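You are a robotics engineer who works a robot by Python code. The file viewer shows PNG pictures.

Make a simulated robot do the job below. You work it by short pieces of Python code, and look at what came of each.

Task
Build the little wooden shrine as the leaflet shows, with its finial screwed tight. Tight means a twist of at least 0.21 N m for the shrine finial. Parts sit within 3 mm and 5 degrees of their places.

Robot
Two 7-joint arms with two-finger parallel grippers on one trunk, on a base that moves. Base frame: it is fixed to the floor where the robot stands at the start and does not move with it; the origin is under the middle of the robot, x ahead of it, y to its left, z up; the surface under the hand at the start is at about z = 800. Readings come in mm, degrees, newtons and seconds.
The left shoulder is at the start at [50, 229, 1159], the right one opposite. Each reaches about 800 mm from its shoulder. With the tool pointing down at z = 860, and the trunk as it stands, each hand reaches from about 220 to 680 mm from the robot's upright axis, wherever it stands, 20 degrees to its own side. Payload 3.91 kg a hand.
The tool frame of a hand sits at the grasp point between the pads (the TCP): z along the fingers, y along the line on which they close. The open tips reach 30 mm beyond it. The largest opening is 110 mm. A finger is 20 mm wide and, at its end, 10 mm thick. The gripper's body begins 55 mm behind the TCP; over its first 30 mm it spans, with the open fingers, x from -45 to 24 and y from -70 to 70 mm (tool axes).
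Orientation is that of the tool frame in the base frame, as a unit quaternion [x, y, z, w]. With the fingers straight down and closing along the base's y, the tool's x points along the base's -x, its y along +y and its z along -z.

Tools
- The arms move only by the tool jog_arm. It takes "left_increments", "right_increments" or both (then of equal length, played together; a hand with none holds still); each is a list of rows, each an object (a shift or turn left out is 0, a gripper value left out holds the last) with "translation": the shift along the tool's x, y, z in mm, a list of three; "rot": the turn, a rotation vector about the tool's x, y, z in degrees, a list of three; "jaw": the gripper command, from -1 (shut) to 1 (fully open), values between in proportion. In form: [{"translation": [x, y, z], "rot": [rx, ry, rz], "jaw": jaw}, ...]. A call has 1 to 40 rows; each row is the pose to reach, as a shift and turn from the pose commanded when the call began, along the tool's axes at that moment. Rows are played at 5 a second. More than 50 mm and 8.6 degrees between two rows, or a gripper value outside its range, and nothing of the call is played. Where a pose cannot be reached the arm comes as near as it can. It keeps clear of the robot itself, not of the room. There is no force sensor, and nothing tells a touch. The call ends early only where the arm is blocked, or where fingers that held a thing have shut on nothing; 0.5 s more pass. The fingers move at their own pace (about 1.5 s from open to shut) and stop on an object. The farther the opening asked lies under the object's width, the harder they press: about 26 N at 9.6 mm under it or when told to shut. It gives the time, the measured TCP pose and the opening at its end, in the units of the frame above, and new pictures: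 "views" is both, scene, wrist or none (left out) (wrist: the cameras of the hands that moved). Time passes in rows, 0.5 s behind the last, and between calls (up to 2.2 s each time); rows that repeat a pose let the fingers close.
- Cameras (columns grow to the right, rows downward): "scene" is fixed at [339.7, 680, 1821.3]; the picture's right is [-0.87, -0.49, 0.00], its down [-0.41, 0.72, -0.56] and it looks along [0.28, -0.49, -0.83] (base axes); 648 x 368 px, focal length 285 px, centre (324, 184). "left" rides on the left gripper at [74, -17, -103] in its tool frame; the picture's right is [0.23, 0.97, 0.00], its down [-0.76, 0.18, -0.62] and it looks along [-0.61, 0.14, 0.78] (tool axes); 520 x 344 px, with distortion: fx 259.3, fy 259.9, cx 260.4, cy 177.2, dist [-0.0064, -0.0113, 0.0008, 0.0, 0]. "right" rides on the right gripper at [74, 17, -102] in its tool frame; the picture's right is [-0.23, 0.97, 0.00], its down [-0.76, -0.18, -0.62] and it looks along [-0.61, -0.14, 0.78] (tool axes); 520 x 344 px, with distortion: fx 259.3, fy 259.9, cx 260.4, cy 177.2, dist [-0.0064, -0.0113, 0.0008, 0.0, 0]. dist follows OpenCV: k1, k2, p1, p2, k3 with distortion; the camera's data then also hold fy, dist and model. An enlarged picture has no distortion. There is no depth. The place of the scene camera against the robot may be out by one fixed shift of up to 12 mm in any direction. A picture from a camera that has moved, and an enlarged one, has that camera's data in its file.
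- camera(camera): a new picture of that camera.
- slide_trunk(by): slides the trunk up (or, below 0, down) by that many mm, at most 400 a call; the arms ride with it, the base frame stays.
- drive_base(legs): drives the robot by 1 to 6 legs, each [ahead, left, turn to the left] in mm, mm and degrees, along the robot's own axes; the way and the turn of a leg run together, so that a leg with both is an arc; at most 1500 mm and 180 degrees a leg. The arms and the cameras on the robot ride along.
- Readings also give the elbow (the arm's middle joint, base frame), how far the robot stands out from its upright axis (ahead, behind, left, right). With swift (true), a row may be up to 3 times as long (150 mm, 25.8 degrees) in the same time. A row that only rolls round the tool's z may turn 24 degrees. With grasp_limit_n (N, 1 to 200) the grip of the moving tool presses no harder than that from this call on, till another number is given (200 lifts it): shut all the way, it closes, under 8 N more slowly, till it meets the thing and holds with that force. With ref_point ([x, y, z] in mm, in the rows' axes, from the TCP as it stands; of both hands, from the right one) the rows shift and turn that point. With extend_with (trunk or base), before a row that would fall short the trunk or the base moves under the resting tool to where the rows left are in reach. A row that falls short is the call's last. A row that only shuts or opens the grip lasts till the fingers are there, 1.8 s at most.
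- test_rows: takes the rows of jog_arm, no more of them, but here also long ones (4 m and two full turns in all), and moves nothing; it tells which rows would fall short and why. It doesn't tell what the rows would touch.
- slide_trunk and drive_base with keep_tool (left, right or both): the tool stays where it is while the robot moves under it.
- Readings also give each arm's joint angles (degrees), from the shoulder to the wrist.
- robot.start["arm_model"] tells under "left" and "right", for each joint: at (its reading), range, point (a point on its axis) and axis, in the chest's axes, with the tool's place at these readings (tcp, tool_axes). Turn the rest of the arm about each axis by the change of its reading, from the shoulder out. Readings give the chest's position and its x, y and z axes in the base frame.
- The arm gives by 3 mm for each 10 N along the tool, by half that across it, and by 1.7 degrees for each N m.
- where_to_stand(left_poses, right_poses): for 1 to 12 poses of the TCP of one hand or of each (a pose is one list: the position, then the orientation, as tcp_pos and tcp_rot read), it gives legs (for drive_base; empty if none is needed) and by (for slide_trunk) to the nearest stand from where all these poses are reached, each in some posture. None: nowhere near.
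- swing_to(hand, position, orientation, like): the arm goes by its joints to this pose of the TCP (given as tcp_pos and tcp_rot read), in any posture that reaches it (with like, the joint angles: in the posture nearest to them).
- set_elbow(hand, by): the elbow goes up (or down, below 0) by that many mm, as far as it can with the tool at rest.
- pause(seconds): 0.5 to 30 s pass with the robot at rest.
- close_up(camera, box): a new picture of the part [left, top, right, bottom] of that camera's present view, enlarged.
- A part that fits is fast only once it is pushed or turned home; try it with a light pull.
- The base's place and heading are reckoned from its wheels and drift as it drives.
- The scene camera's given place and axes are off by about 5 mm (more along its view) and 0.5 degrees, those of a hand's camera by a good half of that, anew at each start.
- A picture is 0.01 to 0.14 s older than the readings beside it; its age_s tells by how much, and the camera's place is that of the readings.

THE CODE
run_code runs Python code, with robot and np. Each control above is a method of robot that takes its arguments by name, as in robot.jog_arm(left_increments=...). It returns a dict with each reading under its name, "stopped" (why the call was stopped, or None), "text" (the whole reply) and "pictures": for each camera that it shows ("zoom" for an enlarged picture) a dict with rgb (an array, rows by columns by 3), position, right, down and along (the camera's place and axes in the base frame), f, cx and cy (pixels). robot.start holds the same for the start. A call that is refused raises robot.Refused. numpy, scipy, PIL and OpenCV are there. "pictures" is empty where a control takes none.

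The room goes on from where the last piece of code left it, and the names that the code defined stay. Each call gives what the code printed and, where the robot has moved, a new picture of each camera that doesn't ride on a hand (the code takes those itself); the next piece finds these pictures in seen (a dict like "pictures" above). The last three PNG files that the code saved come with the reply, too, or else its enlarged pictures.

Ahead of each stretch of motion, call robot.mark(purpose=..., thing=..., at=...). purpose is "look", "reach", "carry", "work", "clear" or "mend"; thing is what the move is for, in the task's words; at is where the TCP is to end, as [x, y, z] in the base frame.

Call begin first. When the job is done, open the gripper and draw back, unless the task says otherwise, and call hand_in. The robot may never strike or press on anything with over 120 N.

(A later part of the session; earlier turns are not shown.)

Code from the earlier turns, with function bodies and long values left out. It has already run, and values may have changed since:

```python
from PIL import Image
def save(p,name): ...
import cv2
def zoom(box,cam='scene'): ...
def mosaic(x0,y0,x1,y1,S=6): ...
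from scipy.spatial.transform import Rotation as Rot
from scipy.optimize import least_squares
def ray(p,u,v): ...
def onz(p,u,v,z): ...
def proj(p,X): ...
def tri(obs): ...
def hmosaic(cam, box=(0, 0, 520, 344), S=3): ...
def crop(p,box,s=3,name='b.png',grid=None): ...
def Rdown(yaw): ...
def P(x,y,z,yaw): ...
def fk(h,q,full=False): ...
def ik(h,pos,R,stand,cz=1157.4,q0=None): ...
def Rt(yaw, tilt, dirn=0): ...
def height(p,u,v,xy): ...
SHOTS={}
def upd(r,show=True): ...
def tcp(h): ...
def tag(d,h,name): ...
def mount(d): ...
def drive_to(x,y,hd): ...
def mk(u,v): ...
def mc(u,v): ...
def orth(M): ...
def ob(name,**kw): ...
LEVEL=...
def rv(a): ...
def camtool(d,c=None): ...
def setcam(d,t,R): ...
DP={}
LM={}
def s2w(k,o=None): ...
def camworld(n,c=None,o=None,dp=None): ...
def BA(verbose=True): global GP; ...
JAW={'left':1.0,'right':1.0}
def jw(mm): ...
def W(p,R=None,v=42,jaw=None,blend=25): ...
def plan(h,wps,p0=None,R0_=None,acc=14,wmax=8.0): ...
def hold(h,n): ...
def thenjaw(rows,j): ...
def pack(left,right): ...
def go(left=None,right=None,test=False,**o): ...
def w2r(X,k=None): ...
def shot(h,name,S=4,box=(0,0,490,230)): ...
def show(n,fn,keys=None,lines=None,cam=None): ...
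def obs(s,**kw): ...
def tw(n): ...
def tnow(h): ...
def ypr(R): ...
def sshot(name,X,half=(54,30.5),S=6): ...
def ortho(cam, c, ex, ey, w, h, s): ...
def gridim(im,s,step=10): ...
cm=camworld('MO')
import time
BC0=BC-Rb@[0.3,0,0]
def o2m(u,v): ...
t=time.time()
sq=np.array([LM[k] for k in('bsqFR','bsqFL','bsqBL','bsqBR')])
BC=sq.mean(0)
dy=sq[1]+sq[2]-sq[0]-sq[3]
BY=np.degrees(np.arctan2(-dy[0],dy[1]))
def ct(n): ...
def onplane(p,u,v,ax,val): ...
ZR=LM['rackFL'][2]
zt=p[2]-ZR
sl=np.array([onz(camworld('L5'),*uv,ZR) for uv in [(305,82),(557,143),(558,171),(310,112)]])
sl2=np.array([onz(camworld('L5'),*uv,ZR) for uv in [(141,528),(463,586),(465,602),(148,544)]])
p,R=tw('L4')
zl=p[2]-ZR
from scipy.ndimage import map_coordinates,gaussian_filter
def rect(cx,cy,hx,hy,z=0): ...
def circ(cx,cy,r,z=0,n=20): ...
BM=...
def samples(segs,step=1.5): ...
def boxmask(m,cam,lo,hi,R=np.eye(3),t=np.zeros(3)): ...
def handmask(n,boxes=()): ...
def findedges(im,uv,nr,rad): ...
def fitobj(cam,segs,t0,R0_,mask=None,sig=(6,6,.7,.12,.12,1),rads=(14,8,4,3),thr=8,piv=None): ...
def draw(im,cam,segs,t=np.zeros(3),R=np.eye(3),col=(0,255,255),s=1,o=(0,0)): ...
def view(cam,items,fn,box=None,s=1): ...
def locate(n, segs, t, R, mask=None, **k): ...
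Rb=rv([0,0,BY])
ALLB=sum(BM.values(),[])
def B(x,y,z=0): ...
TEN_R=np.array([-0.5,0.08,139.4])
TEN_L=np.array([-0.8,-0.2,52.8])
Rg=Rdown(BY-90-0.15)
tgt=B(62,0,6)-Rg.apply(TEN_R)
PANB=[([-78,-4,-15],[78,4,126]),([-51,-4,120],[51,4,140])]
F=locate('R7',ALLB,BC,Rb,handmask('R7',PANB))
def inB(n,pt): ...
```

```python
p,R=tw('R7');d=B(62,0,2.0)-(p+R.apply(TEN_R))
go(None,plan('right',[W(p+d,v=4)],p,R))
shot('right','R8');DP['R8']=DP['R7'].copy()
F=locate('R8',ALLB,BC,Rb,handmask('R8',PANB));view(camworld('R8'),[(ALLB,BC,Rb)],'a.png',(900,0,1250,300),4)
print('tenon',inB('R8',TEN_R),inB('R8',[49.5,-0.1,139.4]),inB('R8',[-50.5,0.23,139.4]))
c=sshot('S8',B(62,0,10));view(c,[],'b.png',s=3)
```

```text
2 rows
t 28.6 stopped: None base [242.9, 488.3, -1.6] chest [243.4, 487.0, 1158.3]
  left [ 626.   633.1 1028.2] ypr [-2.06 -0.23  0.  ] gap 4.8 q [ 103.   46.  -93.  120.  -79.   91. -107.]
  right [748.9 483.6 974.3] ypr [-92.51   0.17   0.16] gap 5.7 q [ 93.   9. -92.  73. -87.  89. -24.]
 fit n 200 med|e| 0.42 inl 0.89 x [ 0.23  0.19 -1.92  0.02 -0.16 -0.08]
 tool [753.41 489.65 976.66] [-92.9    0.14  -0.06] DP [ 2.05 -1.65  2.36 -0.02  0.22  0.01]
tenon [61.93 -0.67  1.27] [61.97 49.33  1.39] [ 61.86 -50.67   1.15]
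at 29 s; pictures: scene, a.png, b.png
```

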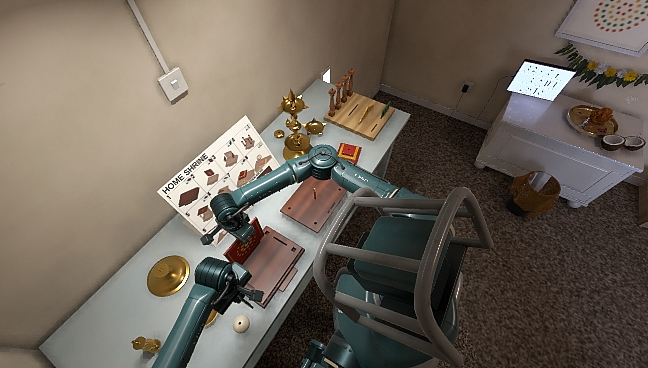

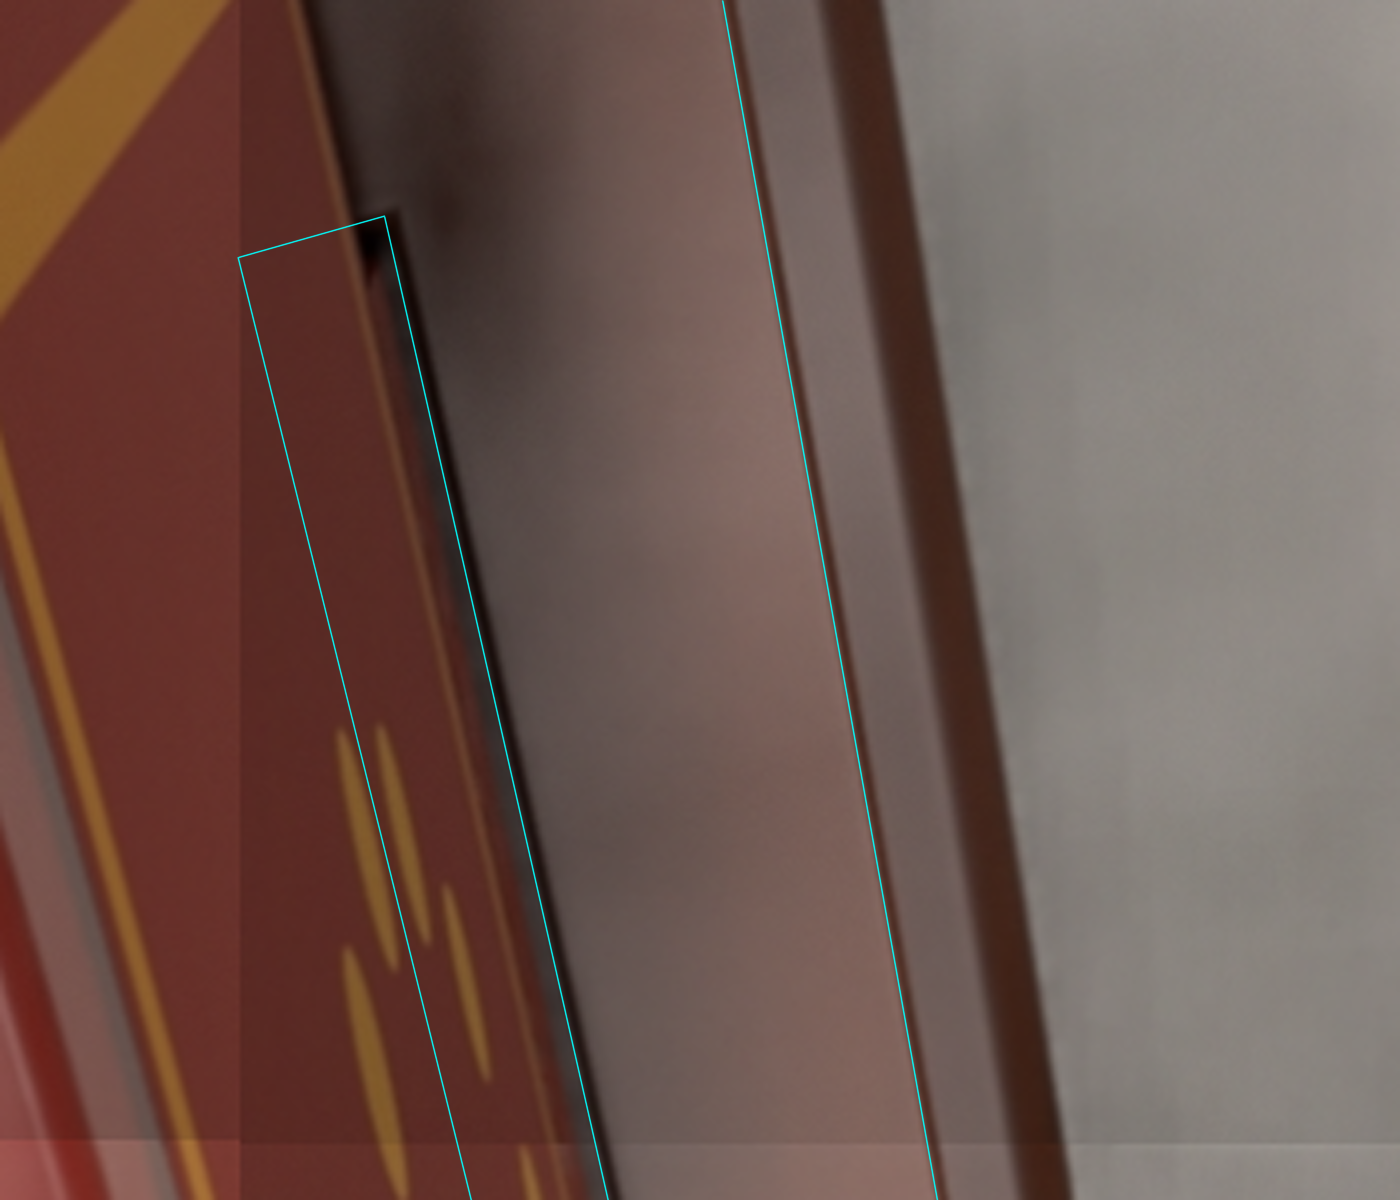

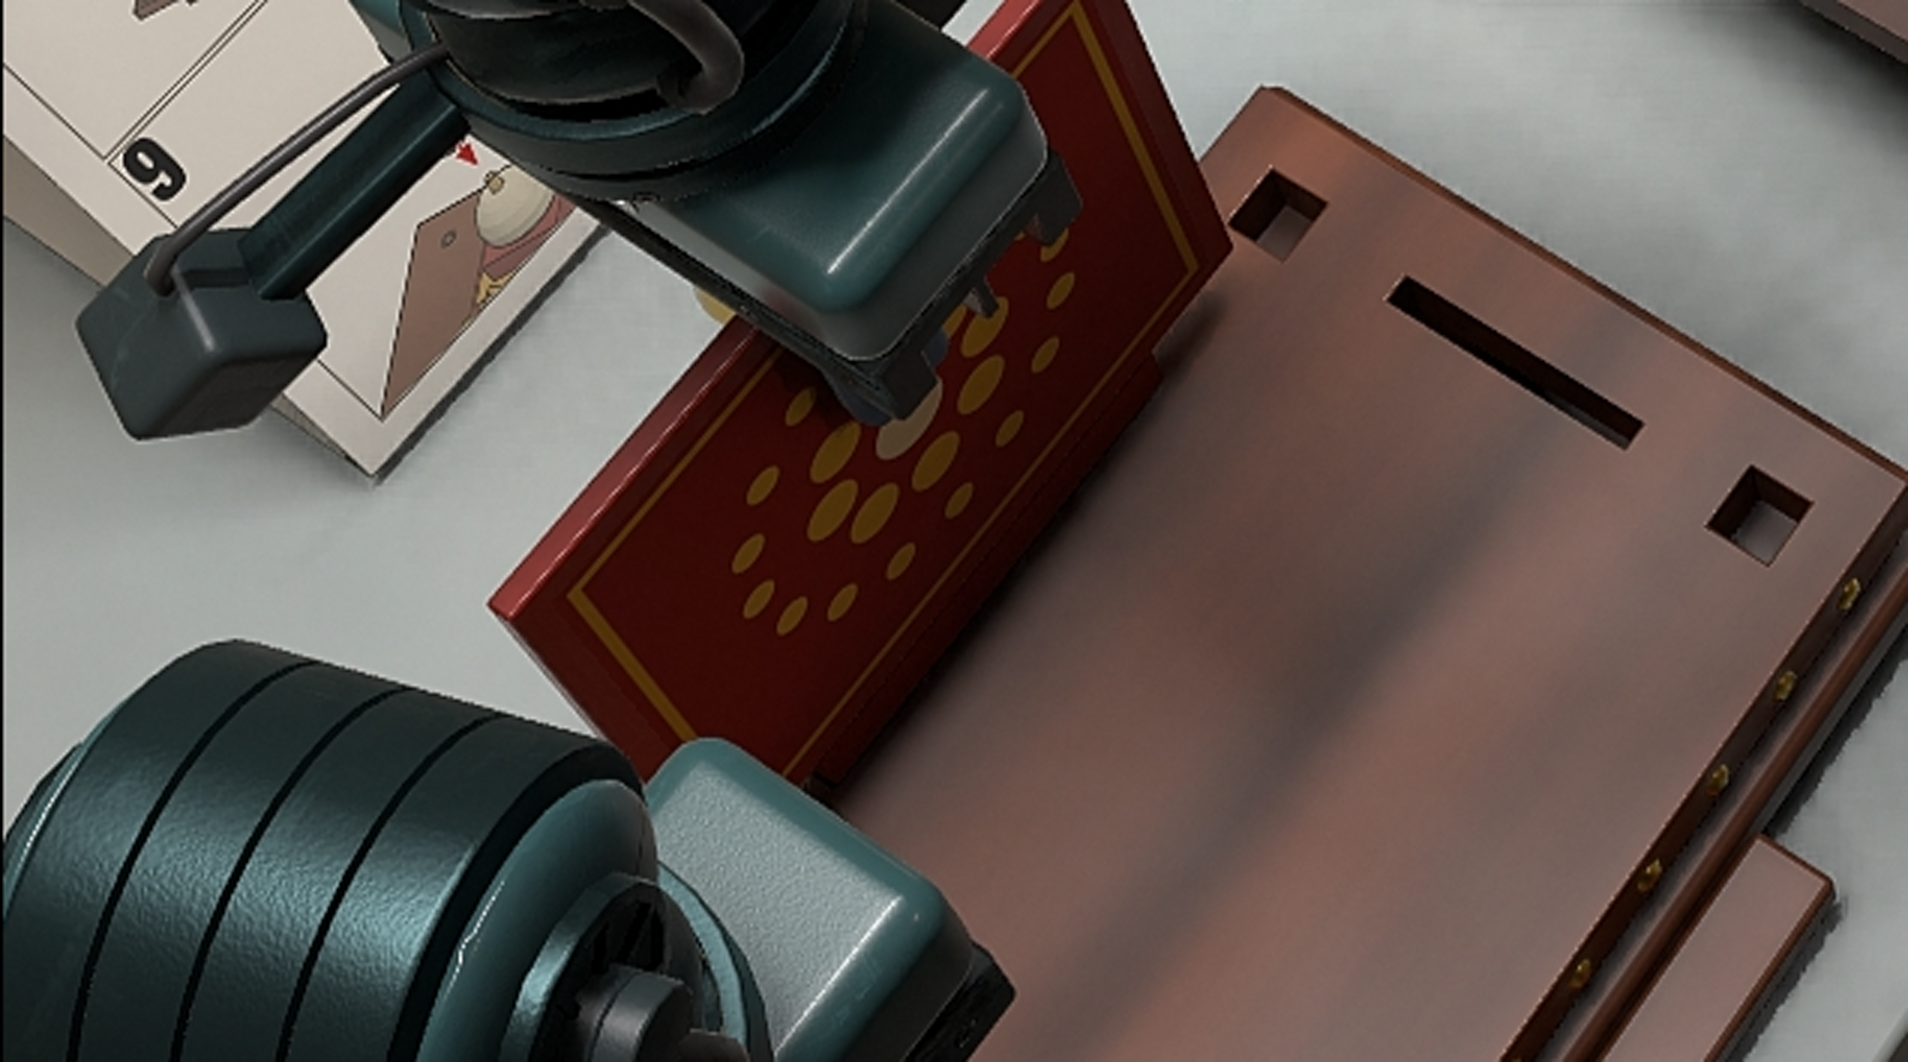

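```python
def toB(X): return (np.asarray(X)-BC)@Rb
c=camworld('R8');print([toB(onz(c,900+u/4-.375,v/4-.375,BC[2])) for u,v in [(400,210),(623,1199)]])
p,R=tw('R8');d=Rb@[0.6,0.7,0]
robot.mark(purpose='work',thing='back panel',at=[754,490,961])
go(None,plan('right',[W(p+d+[0,0,-.3],v=2,blend=0),W(p+d+[0,0,-1.5-14-6],v=5)],p,R))
shot('right','R9');DP['R9']=DP['R8'].copy()
WEAK=(6,6,4,.3,.3,1)
F=locate('R9',ALLB,BC,Rb,handmask('R9',PANB),sig=WEAK);view(camworld('R9'),[(ALLB,BC,Rb)],'a.png')
print('tenon',inB('R9',TEN_R),inB('R9',[49.5,-0.1,139.4]),inB('R9',[-50.5,0.23,139.4]))
for n in('R7','R8'): locate(n,ALLB,BC,Rb,handmask(n,PANB),sig=WEAK);print(n,inB(n,TEN_R))
c=sshot('S9',B(62,0,10));view(c,[],'b.png',s=3)
```

```text
[array([66.58, 50.85,  0.  ]), array([66.6 ,  2.12,  0.  ])]
6 rows
t 29.9 stopped: None base [242.9, 488.3, -1.6] chest [242.7, 487.9, 1158.7]
  left [ 625.1  632.4 1028.9] ypr [-2.06 -0.34  0.01] gap 4.8 q [ 103.   46.  -93.  120.  -79.   91. -107.]
  right [748.  482.5 961.6] ypr [-92.51   0.25   0.24] gap 5.7 q [ 91.   8. -93.  73. -88.  87. -24.]
 fit n 199 med|e| 0.36 inl 0.86 x [-1.32 -1.79  1.86 -0.19 -0.09  0.02]
 tool [754.03 489.92 962.1 ] [-92.92   0.41  -0.08] DP [ 3.56 -0.28  0.5   0.17  0.31 -0.01]
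tenon [ 62.48   0.28 -13.29] [ 62.53  50.28 -12.93] [ 62.39 -49.72 -13.64]
 fit n 191 med|e| 0.34 inl 0.88 x [-0.01  0.02  0.28 -0.01 -0.13  0.  ]
 tool [755.   489.05 983.66] [-92.98   0.17  -0.03] DP [ 2.24 -1.55  0.16  0.01  0.19 -0.07]
R7 [63.61 -1.13  8.27]
 fit n 199 med|e| 0.34 inl 0.88 x [-0.03 -0.09  0.14  0.03 -0.1  -0.01]
 tool [753.69 489.81 976.52] [-92.89   0.11  -0.16] DP [ 2.33 -1.5   2.22 -0.04  0.32  0.01]
R8 [61.96 -0.58  1.13]
at 30 s; pictures: scene, a.png, b.png
```

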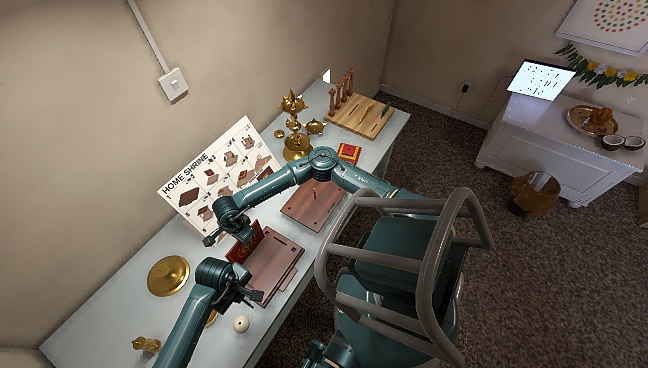

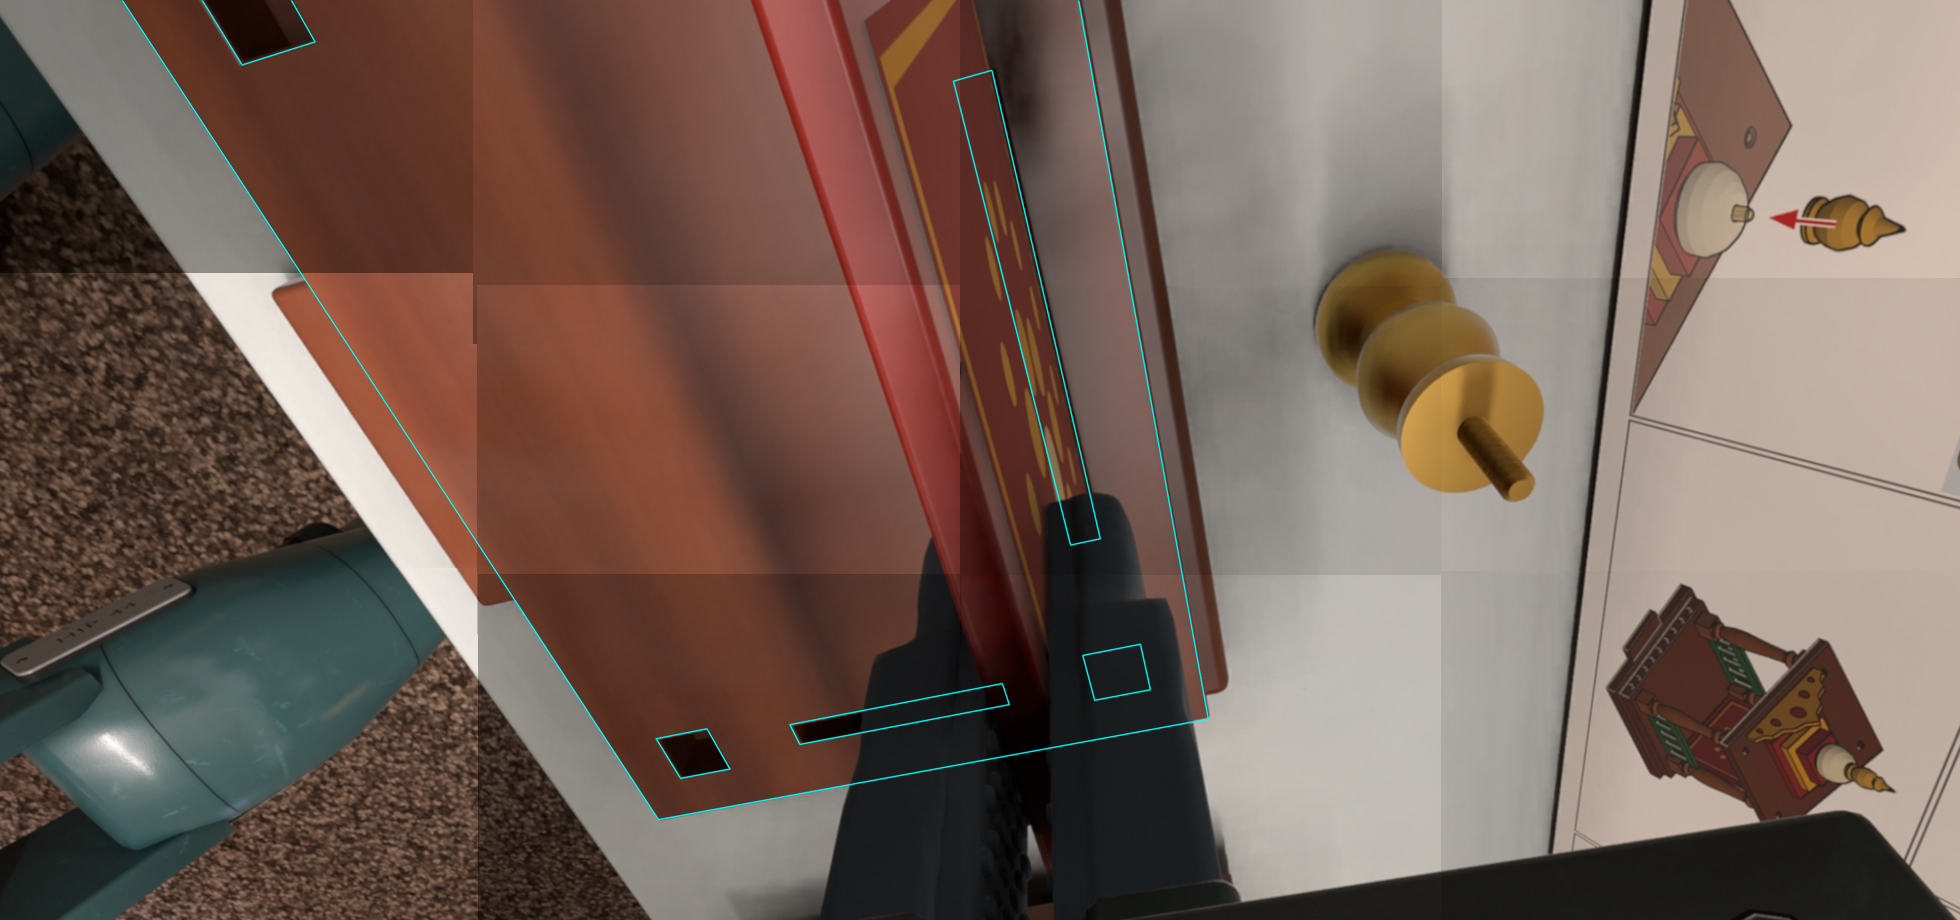

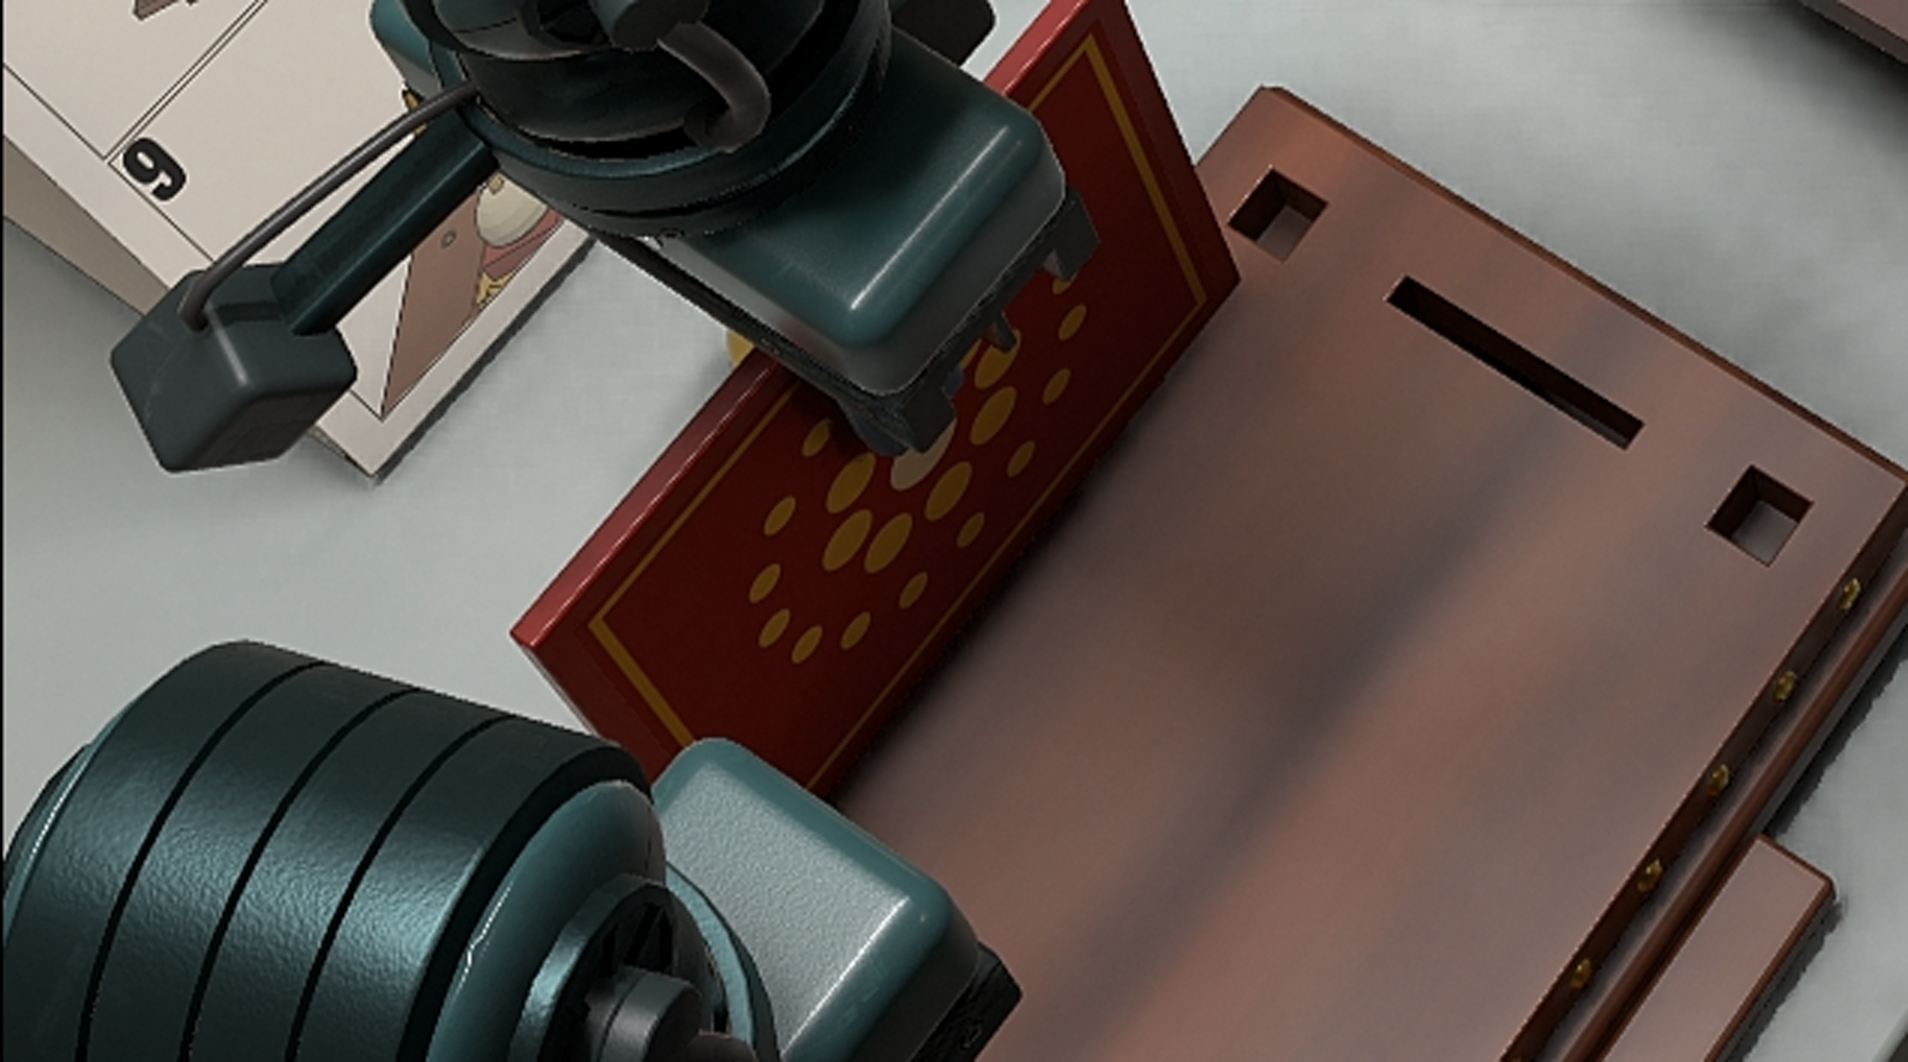

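```python
p,R=tw('R9')
go(None,plan('right',[W(p+[0,0,9],v=5)],p,R))
shot('right','R10');DP['R10']=DP['R9'].copy()
F=locate('R10',ALLB,BC,Rb,handmask('R10',PANB),sig=WEAK)
print('tenon',inB('R10',TEN_R))
c=sshot('S10',B(62,0,10));view(c,[],'b.png',s=3)
```

```text
3 rows
t 30.8 stopped: None base [242.9, 488.3, -1.6] chest [243.4, 488.2, 1157.3]
  left [ 626.3  634.  1028.6] ypr [-2.06 -0.23  0.  ] gap 4.8 q [ 103.   46.  -93.  120.  -79.   91. -107.]
  right [749.7 482.9 962.7] ypr [-92.43  -0.24   0.25] gap 5.7 q [ 91.   8. -93.  73. -88.  88. -24.]
 fit n 199 med|e| 0.4 inl 0.86 x [ 1.66 -0.57  0.33 -0.04 -0.15  0.09]
 tool [754.4  490.8  962.88] [-92.92  -0.05  -0.23] DP [ 2.23  0.2   0.18  0.21  0.47 -0.1 ]
tenon [ 62.46   0.07 -12.51]
at 31 s; pictures: scene, b.png
```

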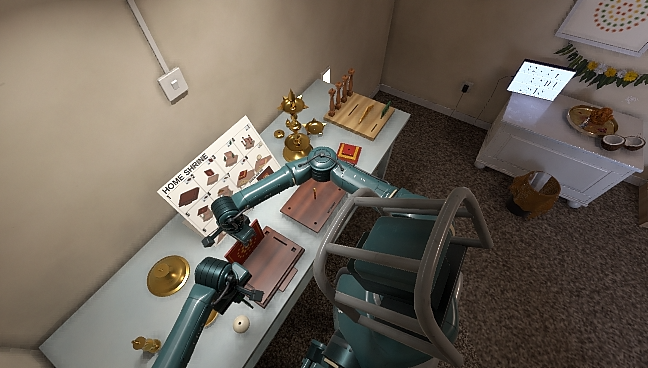

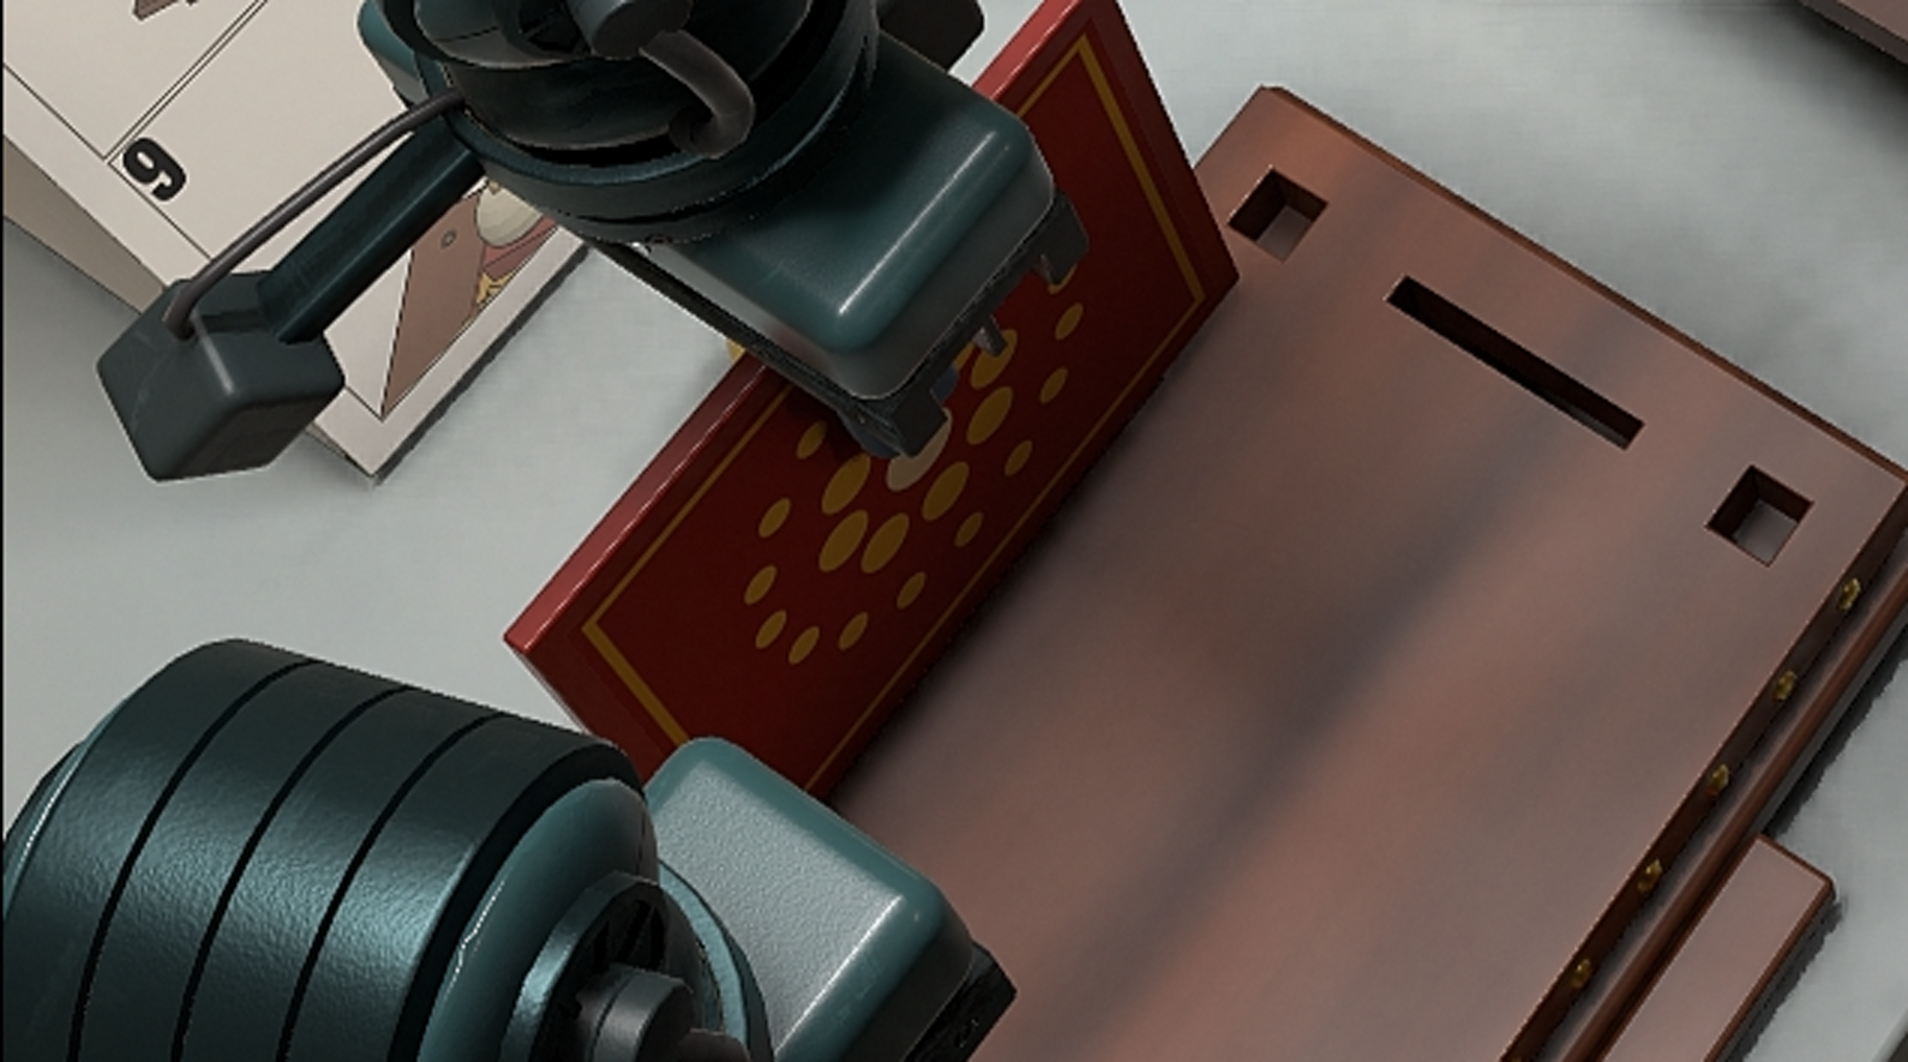

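```python
def sfit(n,segs,t=None,R=None,**k): return fitobj(camworld(n),segs,BC if t is None else t,Rb if R is None else R,rads=(4,2,2),**k)
def shift(a,b,X,r=12):
    ca,cb=camworld(a),camworld(b);u,v=proj(ca,X).round().astype(int);u2,v2=proj(cb,X).round().astype(int)
    A=cv2.cvtColor(ca['rgb'][v-r:v+r,u-r:u+r],cv2.COLOR_RGB2GRAY).astype(np.float32);Bq=cv2.cvtColor(cb['rgb'][v2-r-8:v2+r+8,u2-r-8:u2+r+8],cv2.COLOR_RGB2GRAY).astype(np.float32)
    m=cv2.matchTemplate(Bq,A,cv2.TM_CCOEFF_NORMED);j,i=np.unravel_index(m.argmax(),m.shape);M=np.float32([[1,0,i],[0,1,j]])
    try: cc,M=cv2.findTransformECC(A,Bq,M,cv2.MOTION_TRANSLATION,(3,50,1e-4),None,3)
    except cv2.error: cc=0
    return np.r_[M[:,2]-8,cc]
p,R=tw('R10')
go(None,plan('right',[W(p+[0,0,2.2],v=2)],p,R))
shot('right','R11');DP['R11']=DP['R10'].copy()
F=locate('R11',ALLB,BC,Rb,handmask('R11',PANB),sig=WEAK)
print('tenon',inB('R11',TEN_R))
c=sshot('S11',B(62,0,10));view(c,[],'b.png',s=3)
for s in('S8','S10','S11'): print(s,'BR',shift('S9',s,B(62,-92)),'FR',shift('S9',s,B(-62,-92)),'panel',shift('S9',s,B(59,0,40)))
```

```text
2 rows
t 31.5 stopped: None base [242.9, 488.3, -1.6] chest [243.5, 488.2, 1157.5]
  left [ 626.3  634.  1028.6] ypr [-2.06 -0.23  0.  ] gap 4.8 q [ 103.   46.  -93.  120.  -79.   91. -107.]
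  right [749.8 484.  965.4] ypr [-92.51  -0.16   0.17] gap 5.7 q [ 92.   8. -93.  73. -88.  88. -24.]
 fit n 196 med|e| 0.43 inl 0.87 x [-0.16  1.29  0.42 -0.03 -0.03 -0.08]
 tool [754.74 490.54 965.17] [-92.93   0.06  -0.34] DP [ 2.47 -1.15 -0.23  0.24  0.5  -0.02]
tenon [ 62.53   0.09 -10.22]
S8 BR [0.02 0.06 1.  ] FR [0.01 0.08 1.  ] panel [-4.21 -9.91  0.99]
S10 BR [-0.01  0.06  1.  ] FR [0.02 0.08 1.  ] panel [-0.88 -0.06  1.  ]
S11 BR [-0.01  0.07  1.  ] FR [0.02 0.09 1.  ] panel [-1.88 -1.89  1.  ]
at 32 s; pictures: scene, b.png
```

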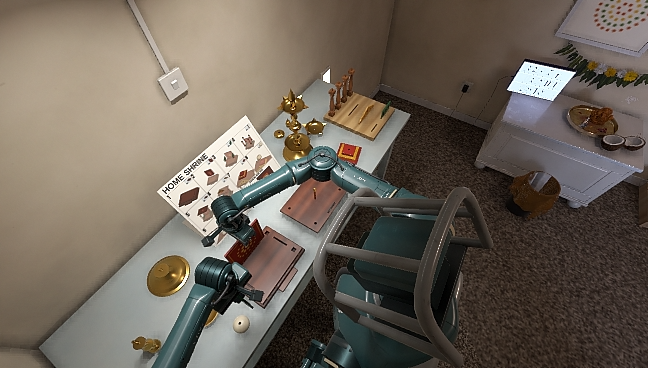

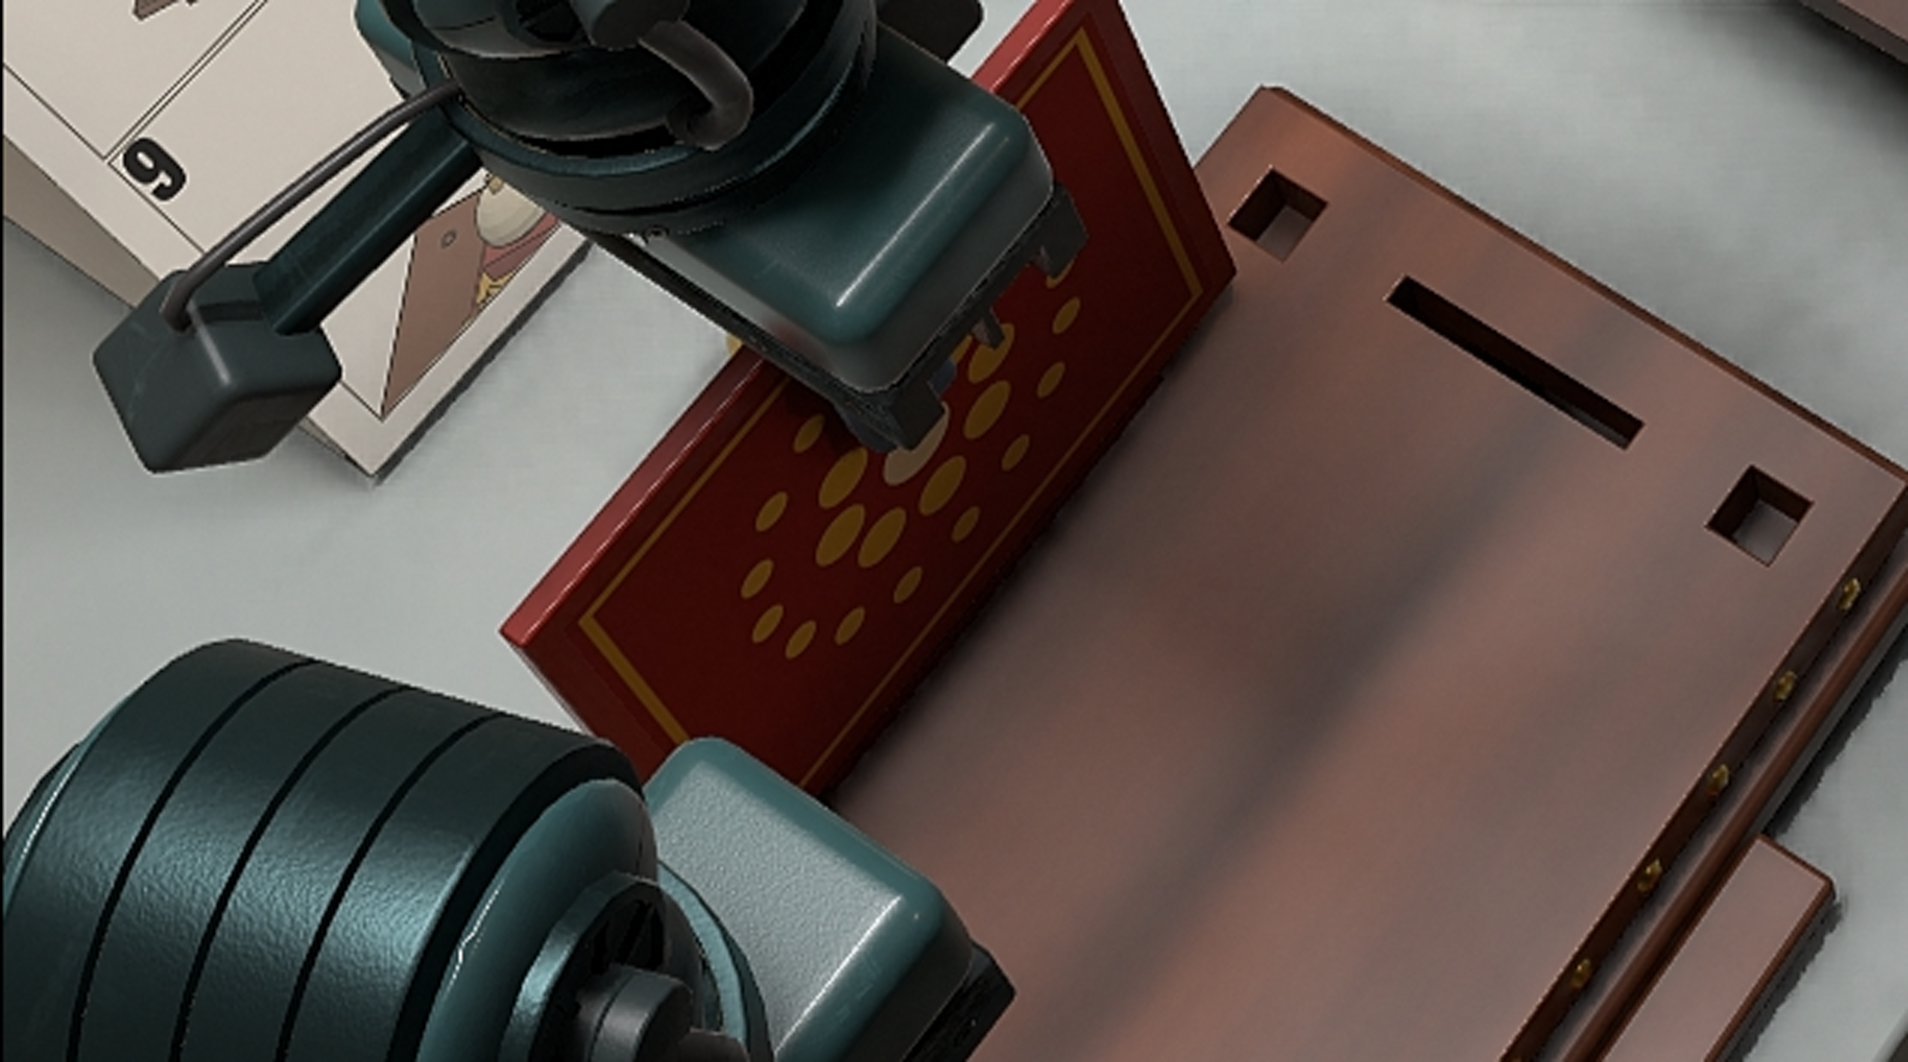

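```python
p,R=tw('R11')
up=plan('right',[W(p+[0,0,11],v=7)],p,R)
def cont(h,rows,wps,p0,R0_,**k):
    # continue a list of rows (relative to p0,R0_) with a new stretch from its last pose
    l=rows[-1];p1=p0+R0_.apply(l['translation']);R1=R0_*Rot.from_rotvec(l['rot'],degrees=True);j=JAW[h];JAW[h]=l['jaw']
    new=plan(h,wps,p1,R1,**k);JAW[h]=j
    return rows+[dict(translation=[float(x) for x in R0_.inv().apply(p1+R1.apply(r['translation'])-p0)],rot=[float(x) for x in (R0_.inv()*R1*Rot.from_rotvec(r['rot'],degrees=True)).as_rotvec(degrees=True)],jaw=r['jaw']) for r in new]
go(None,cont('right',up,[W(p+[0,0,-3.07-1.1-12],v=6)],p,R))
shot('right','R12');DP['R12']=DP['R11'].copy()
F=locate('R12',ALLB,BC,Rb,handmask('R12',PANB),sig=WEAK)
print('tenon',inB('R12',TEN_R))
c=sshot('S12',B(62,0,10))
for s in('S12',): print(s,'BR',shift('S9',s,B(62,-92)),'FR',shift('S9',s,B(-62,-92)),'panel',shift('S9',s,B(59,0,40)))
Image.fromarray(gridim(ortho(c,B(59.5,0,40),-Rb[:,1],[0,0,-1],200,120,8),8)).save('a.png')
```

```text
8 rows
t 33.5 stopped: None base [242.9, 488.3, -1.6] chest [241.5, 488.5, 1158.8]
  left [ 625.8  633.5 1029.7] ypr [-2.06 -0.34  0.01] gap 4.8 q [ 103.   46.  -93.  120.  -79.   91. -107.]
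  right [749.5 483.9 959.6] ypr [-92.51   0.09   0.24] gap 5.6 q [ 91.   8. -93.  73. -88.  87. -25.]
 fit n 199 med|e| 0.46 inl 0.86 x [-0.38  0.37 -0.77 -0.07 -0.01 -0.02]
 tool [754.84 489.92 960.13] [-92.91   0.38  -0.28] DP [ 2.88 -1.67  0.53  0.31  0.51 -0.01]
tenon [ 62.81   0.24 -15.26]
S12 BR [-0.01  0.07  1.  ] FR [0.03 0.07 1.  ] panel [-0.45 -0.31  1.  ]
at 34 s; pictures: scene, a.png
```

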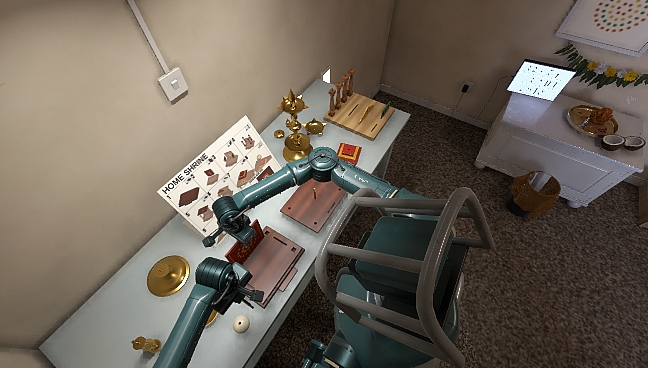

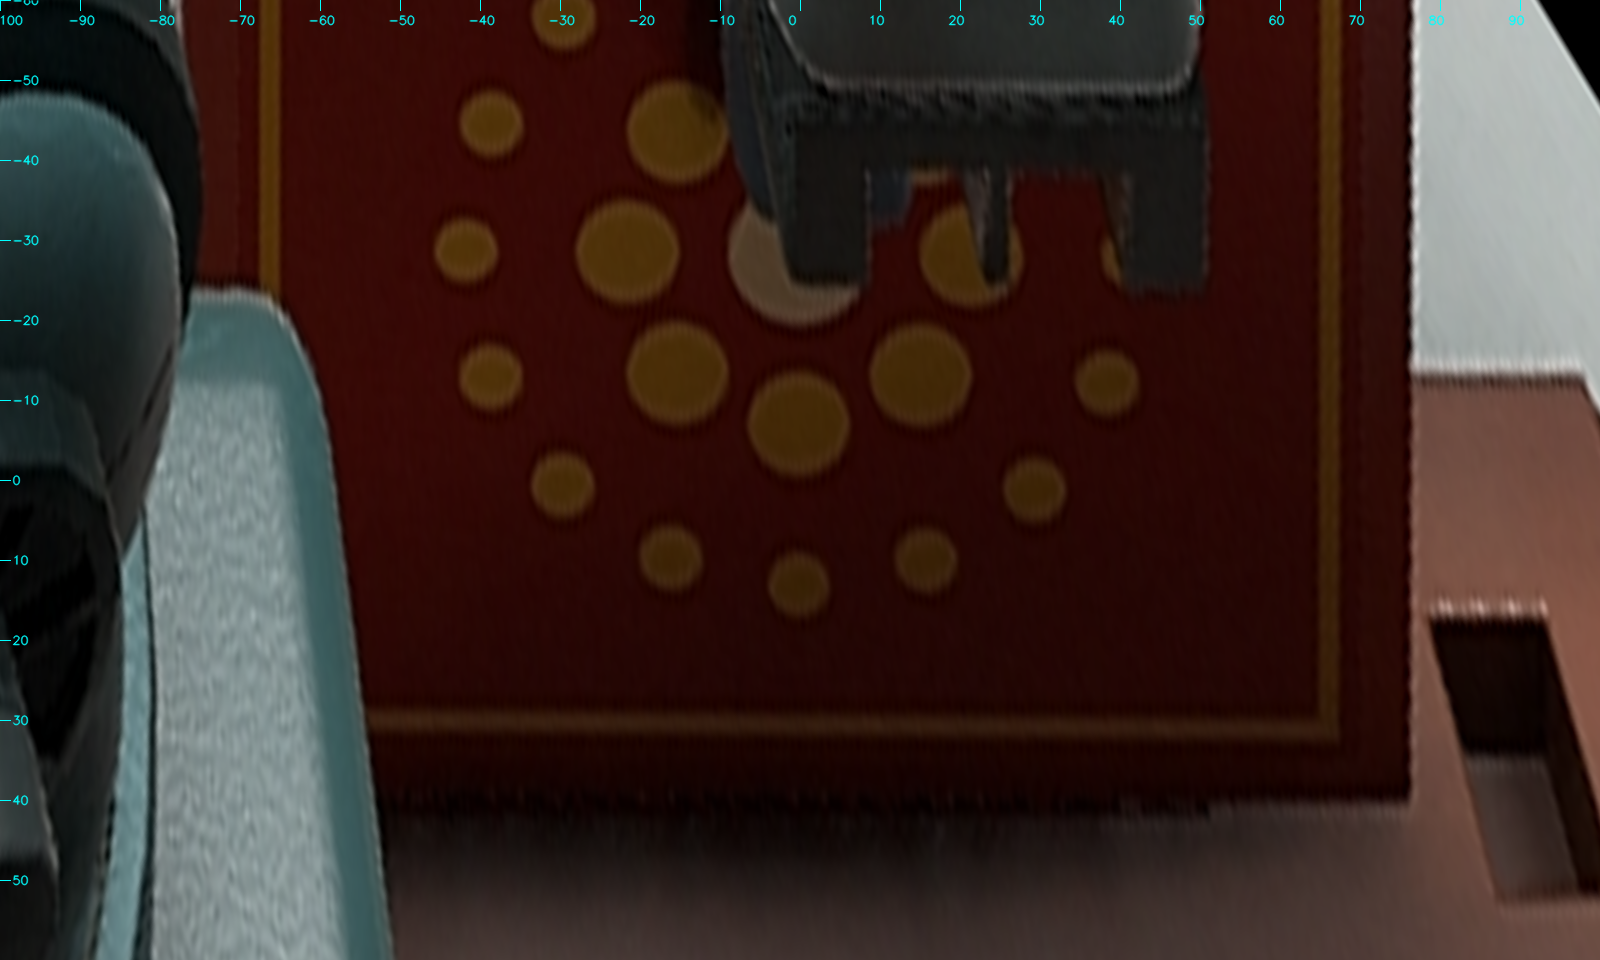

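```python
p,R=tw('R12')
go(None,plan('right',[W(p+[0,0,12.4],v=6)],p,R))
shot('right','R13');DP['R13']=DP['R12'].copy()
F=locate('R13',ALLB,BC,Rb,handmask('R13',PANB),sig=WEAK)
print('tenon',inB('R13',TEN_R))
c=sshot('S13',B(62,0,10))
for s in('S12','S13'): print(s,'BR',shift('S9',s,B(62,-92)),'FR',shift('S9',s,B(-62,-92)),'panel',shift('S9',s,B(59,0,40)))
```

```text
3 rows
t 34.4 stopped: None base [242.9, 488.4, -1.6] chest [244.2, 488.2, 1158.1]
  left [ 626.4  632.1 1028.8] ypr [-2.06 -0.23 -0.11] gap 4.8 q [ 103.   46.  -92.  120.  -79.   91. -107.]
  right [750.2 484.5 962. ] ypr [-92.43  -0.24   0.09] gap 5.7 q [ 91.   8. -93.  73. -88.  88. -24.]
 fit n 193 med|e| 0.42 inl 0.85 x [ 0.46 -0.08  1.32  0.13  0.04  0.13]
 tool [755.   490.89 961.21] [-92.96  -0.08  -0.39] DP [ 2.33 -1.3  -0.79  0.18  0.46 -0.13]
tenon [ 62.66   0.1  -14.17]
S12 BR [-0.01  0.07  1.  ] FR [0.03 0.07 1.  ] panel [-0.45 -0.31  1.  ]
S13 BR [-0.03  0.08  1.  ] FR [0.03 0.08 1.  ] panel [-1.36 -0.57  1.  ]
at 34 s; pictures: scene, 416_zoom.png, 417_zoom.png, 418_zoom.png
```

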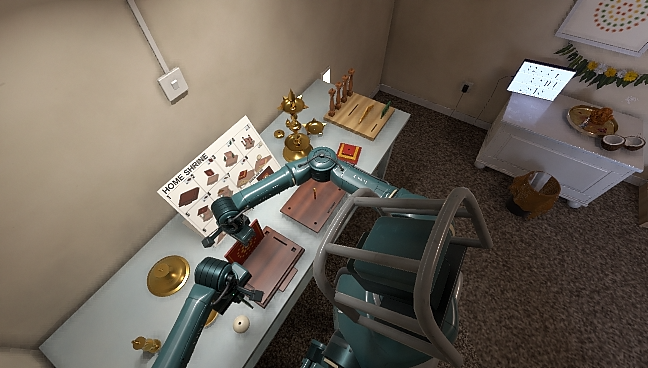

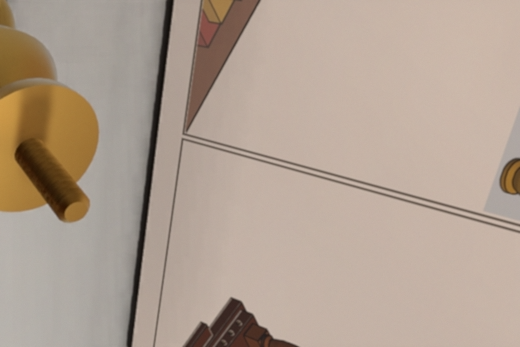

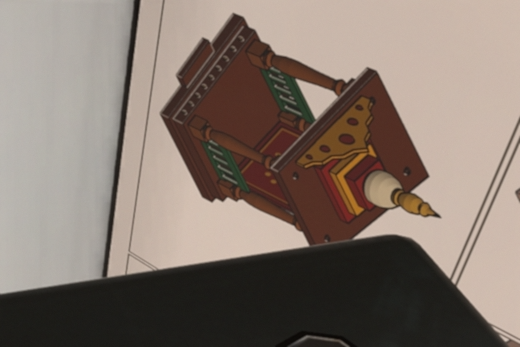

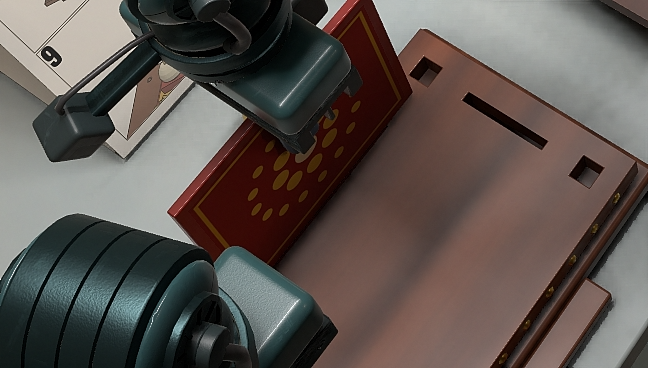

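```python
p,R=tw('R13');R=Rdown(ypr(R)[0])
rR=plan('right',[W(p+[0,0,-3],v=3)],p,R);rR=thenjaw(rR+[rR[-1]],jw(34))
rR=cont('right',rR,[W(p+[0,0,85],v=35,blend=25),W([635,290,1040])],p,R)
Rg=Rdown(BY);tgt=B(0,92,5)-Rg.apply(TEN_L)
rL=hold('left',9)+plan('left',[W(tgt+[0,0,60],Rg,blend=25),W(tgt,v=20)],*tw('L6'))
robot.mark(purpose='carry',thing='first side rail (back panel let go)',at=[float(x) for x in tgt-[0,0,17]])
go(rL,rR)
RAILB=[([-50,-4,-8],[50,4,42]),([-31,-4,40],[31,4,55])]
PLACED=[([58,-78,0],[66,78,140])]
def fullmask(n,held=()):
    m=handmask(n,held);c=camworld(n)
    for lo,hi in PLACED: boxmask(m,c,lo,hi,Rb,BC)
    return m
shot('left','L14')
F=locate('L14',ALLB,BC,Rb,fullmask('L14',RAILB),rads=(20,10,5,3));view(camworld('L14'),[(ALLB,BC,Rb)],'a.png')
print('tenon',inB('L14',TEN_L),inB('L14',TEN_L+[30,0,0]),inB('L14',TEN_L-[30,0,0]))
c=sshot('S14',B(62,0,40));view(c,[(rect(62,0,3,77,139),BC,Rb)],'b.png',s=3)
```

```text
18 rows
t 38.9 stopped: None base [242.9, 488.3, -1.6] chest [244.0, 488.1, 1157.9]
  left [692.1 575.4 893.3] ypr [-2.06 -0.11  0.12] gap 4.8 q [  88.   31. -100.  100.  -94.   79. -110.]
  right [ 631.6  283.7 1040. ] ypr [-92.59   0.01   0.32] gap 33.9 q [ 99.  52. -87. 117. -80.  97. -23.]
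 fit n 41 med|e| 1.43 inl 0.54 x [-0.35  1.27  0.24  0.   -0.    2.37]
 tool [695.5  582.23 893.06] [-4.82 -0.11  0.11] DP [ 0.31 -1.27 -0.24 -0.    0.   -2.37]
tenon [ 0.77 89.16  4.27] [-29.21  90.3    4.21] [30.74 88.02  4.33]
at 39 s; pictures: scene, a.png, b.png
```

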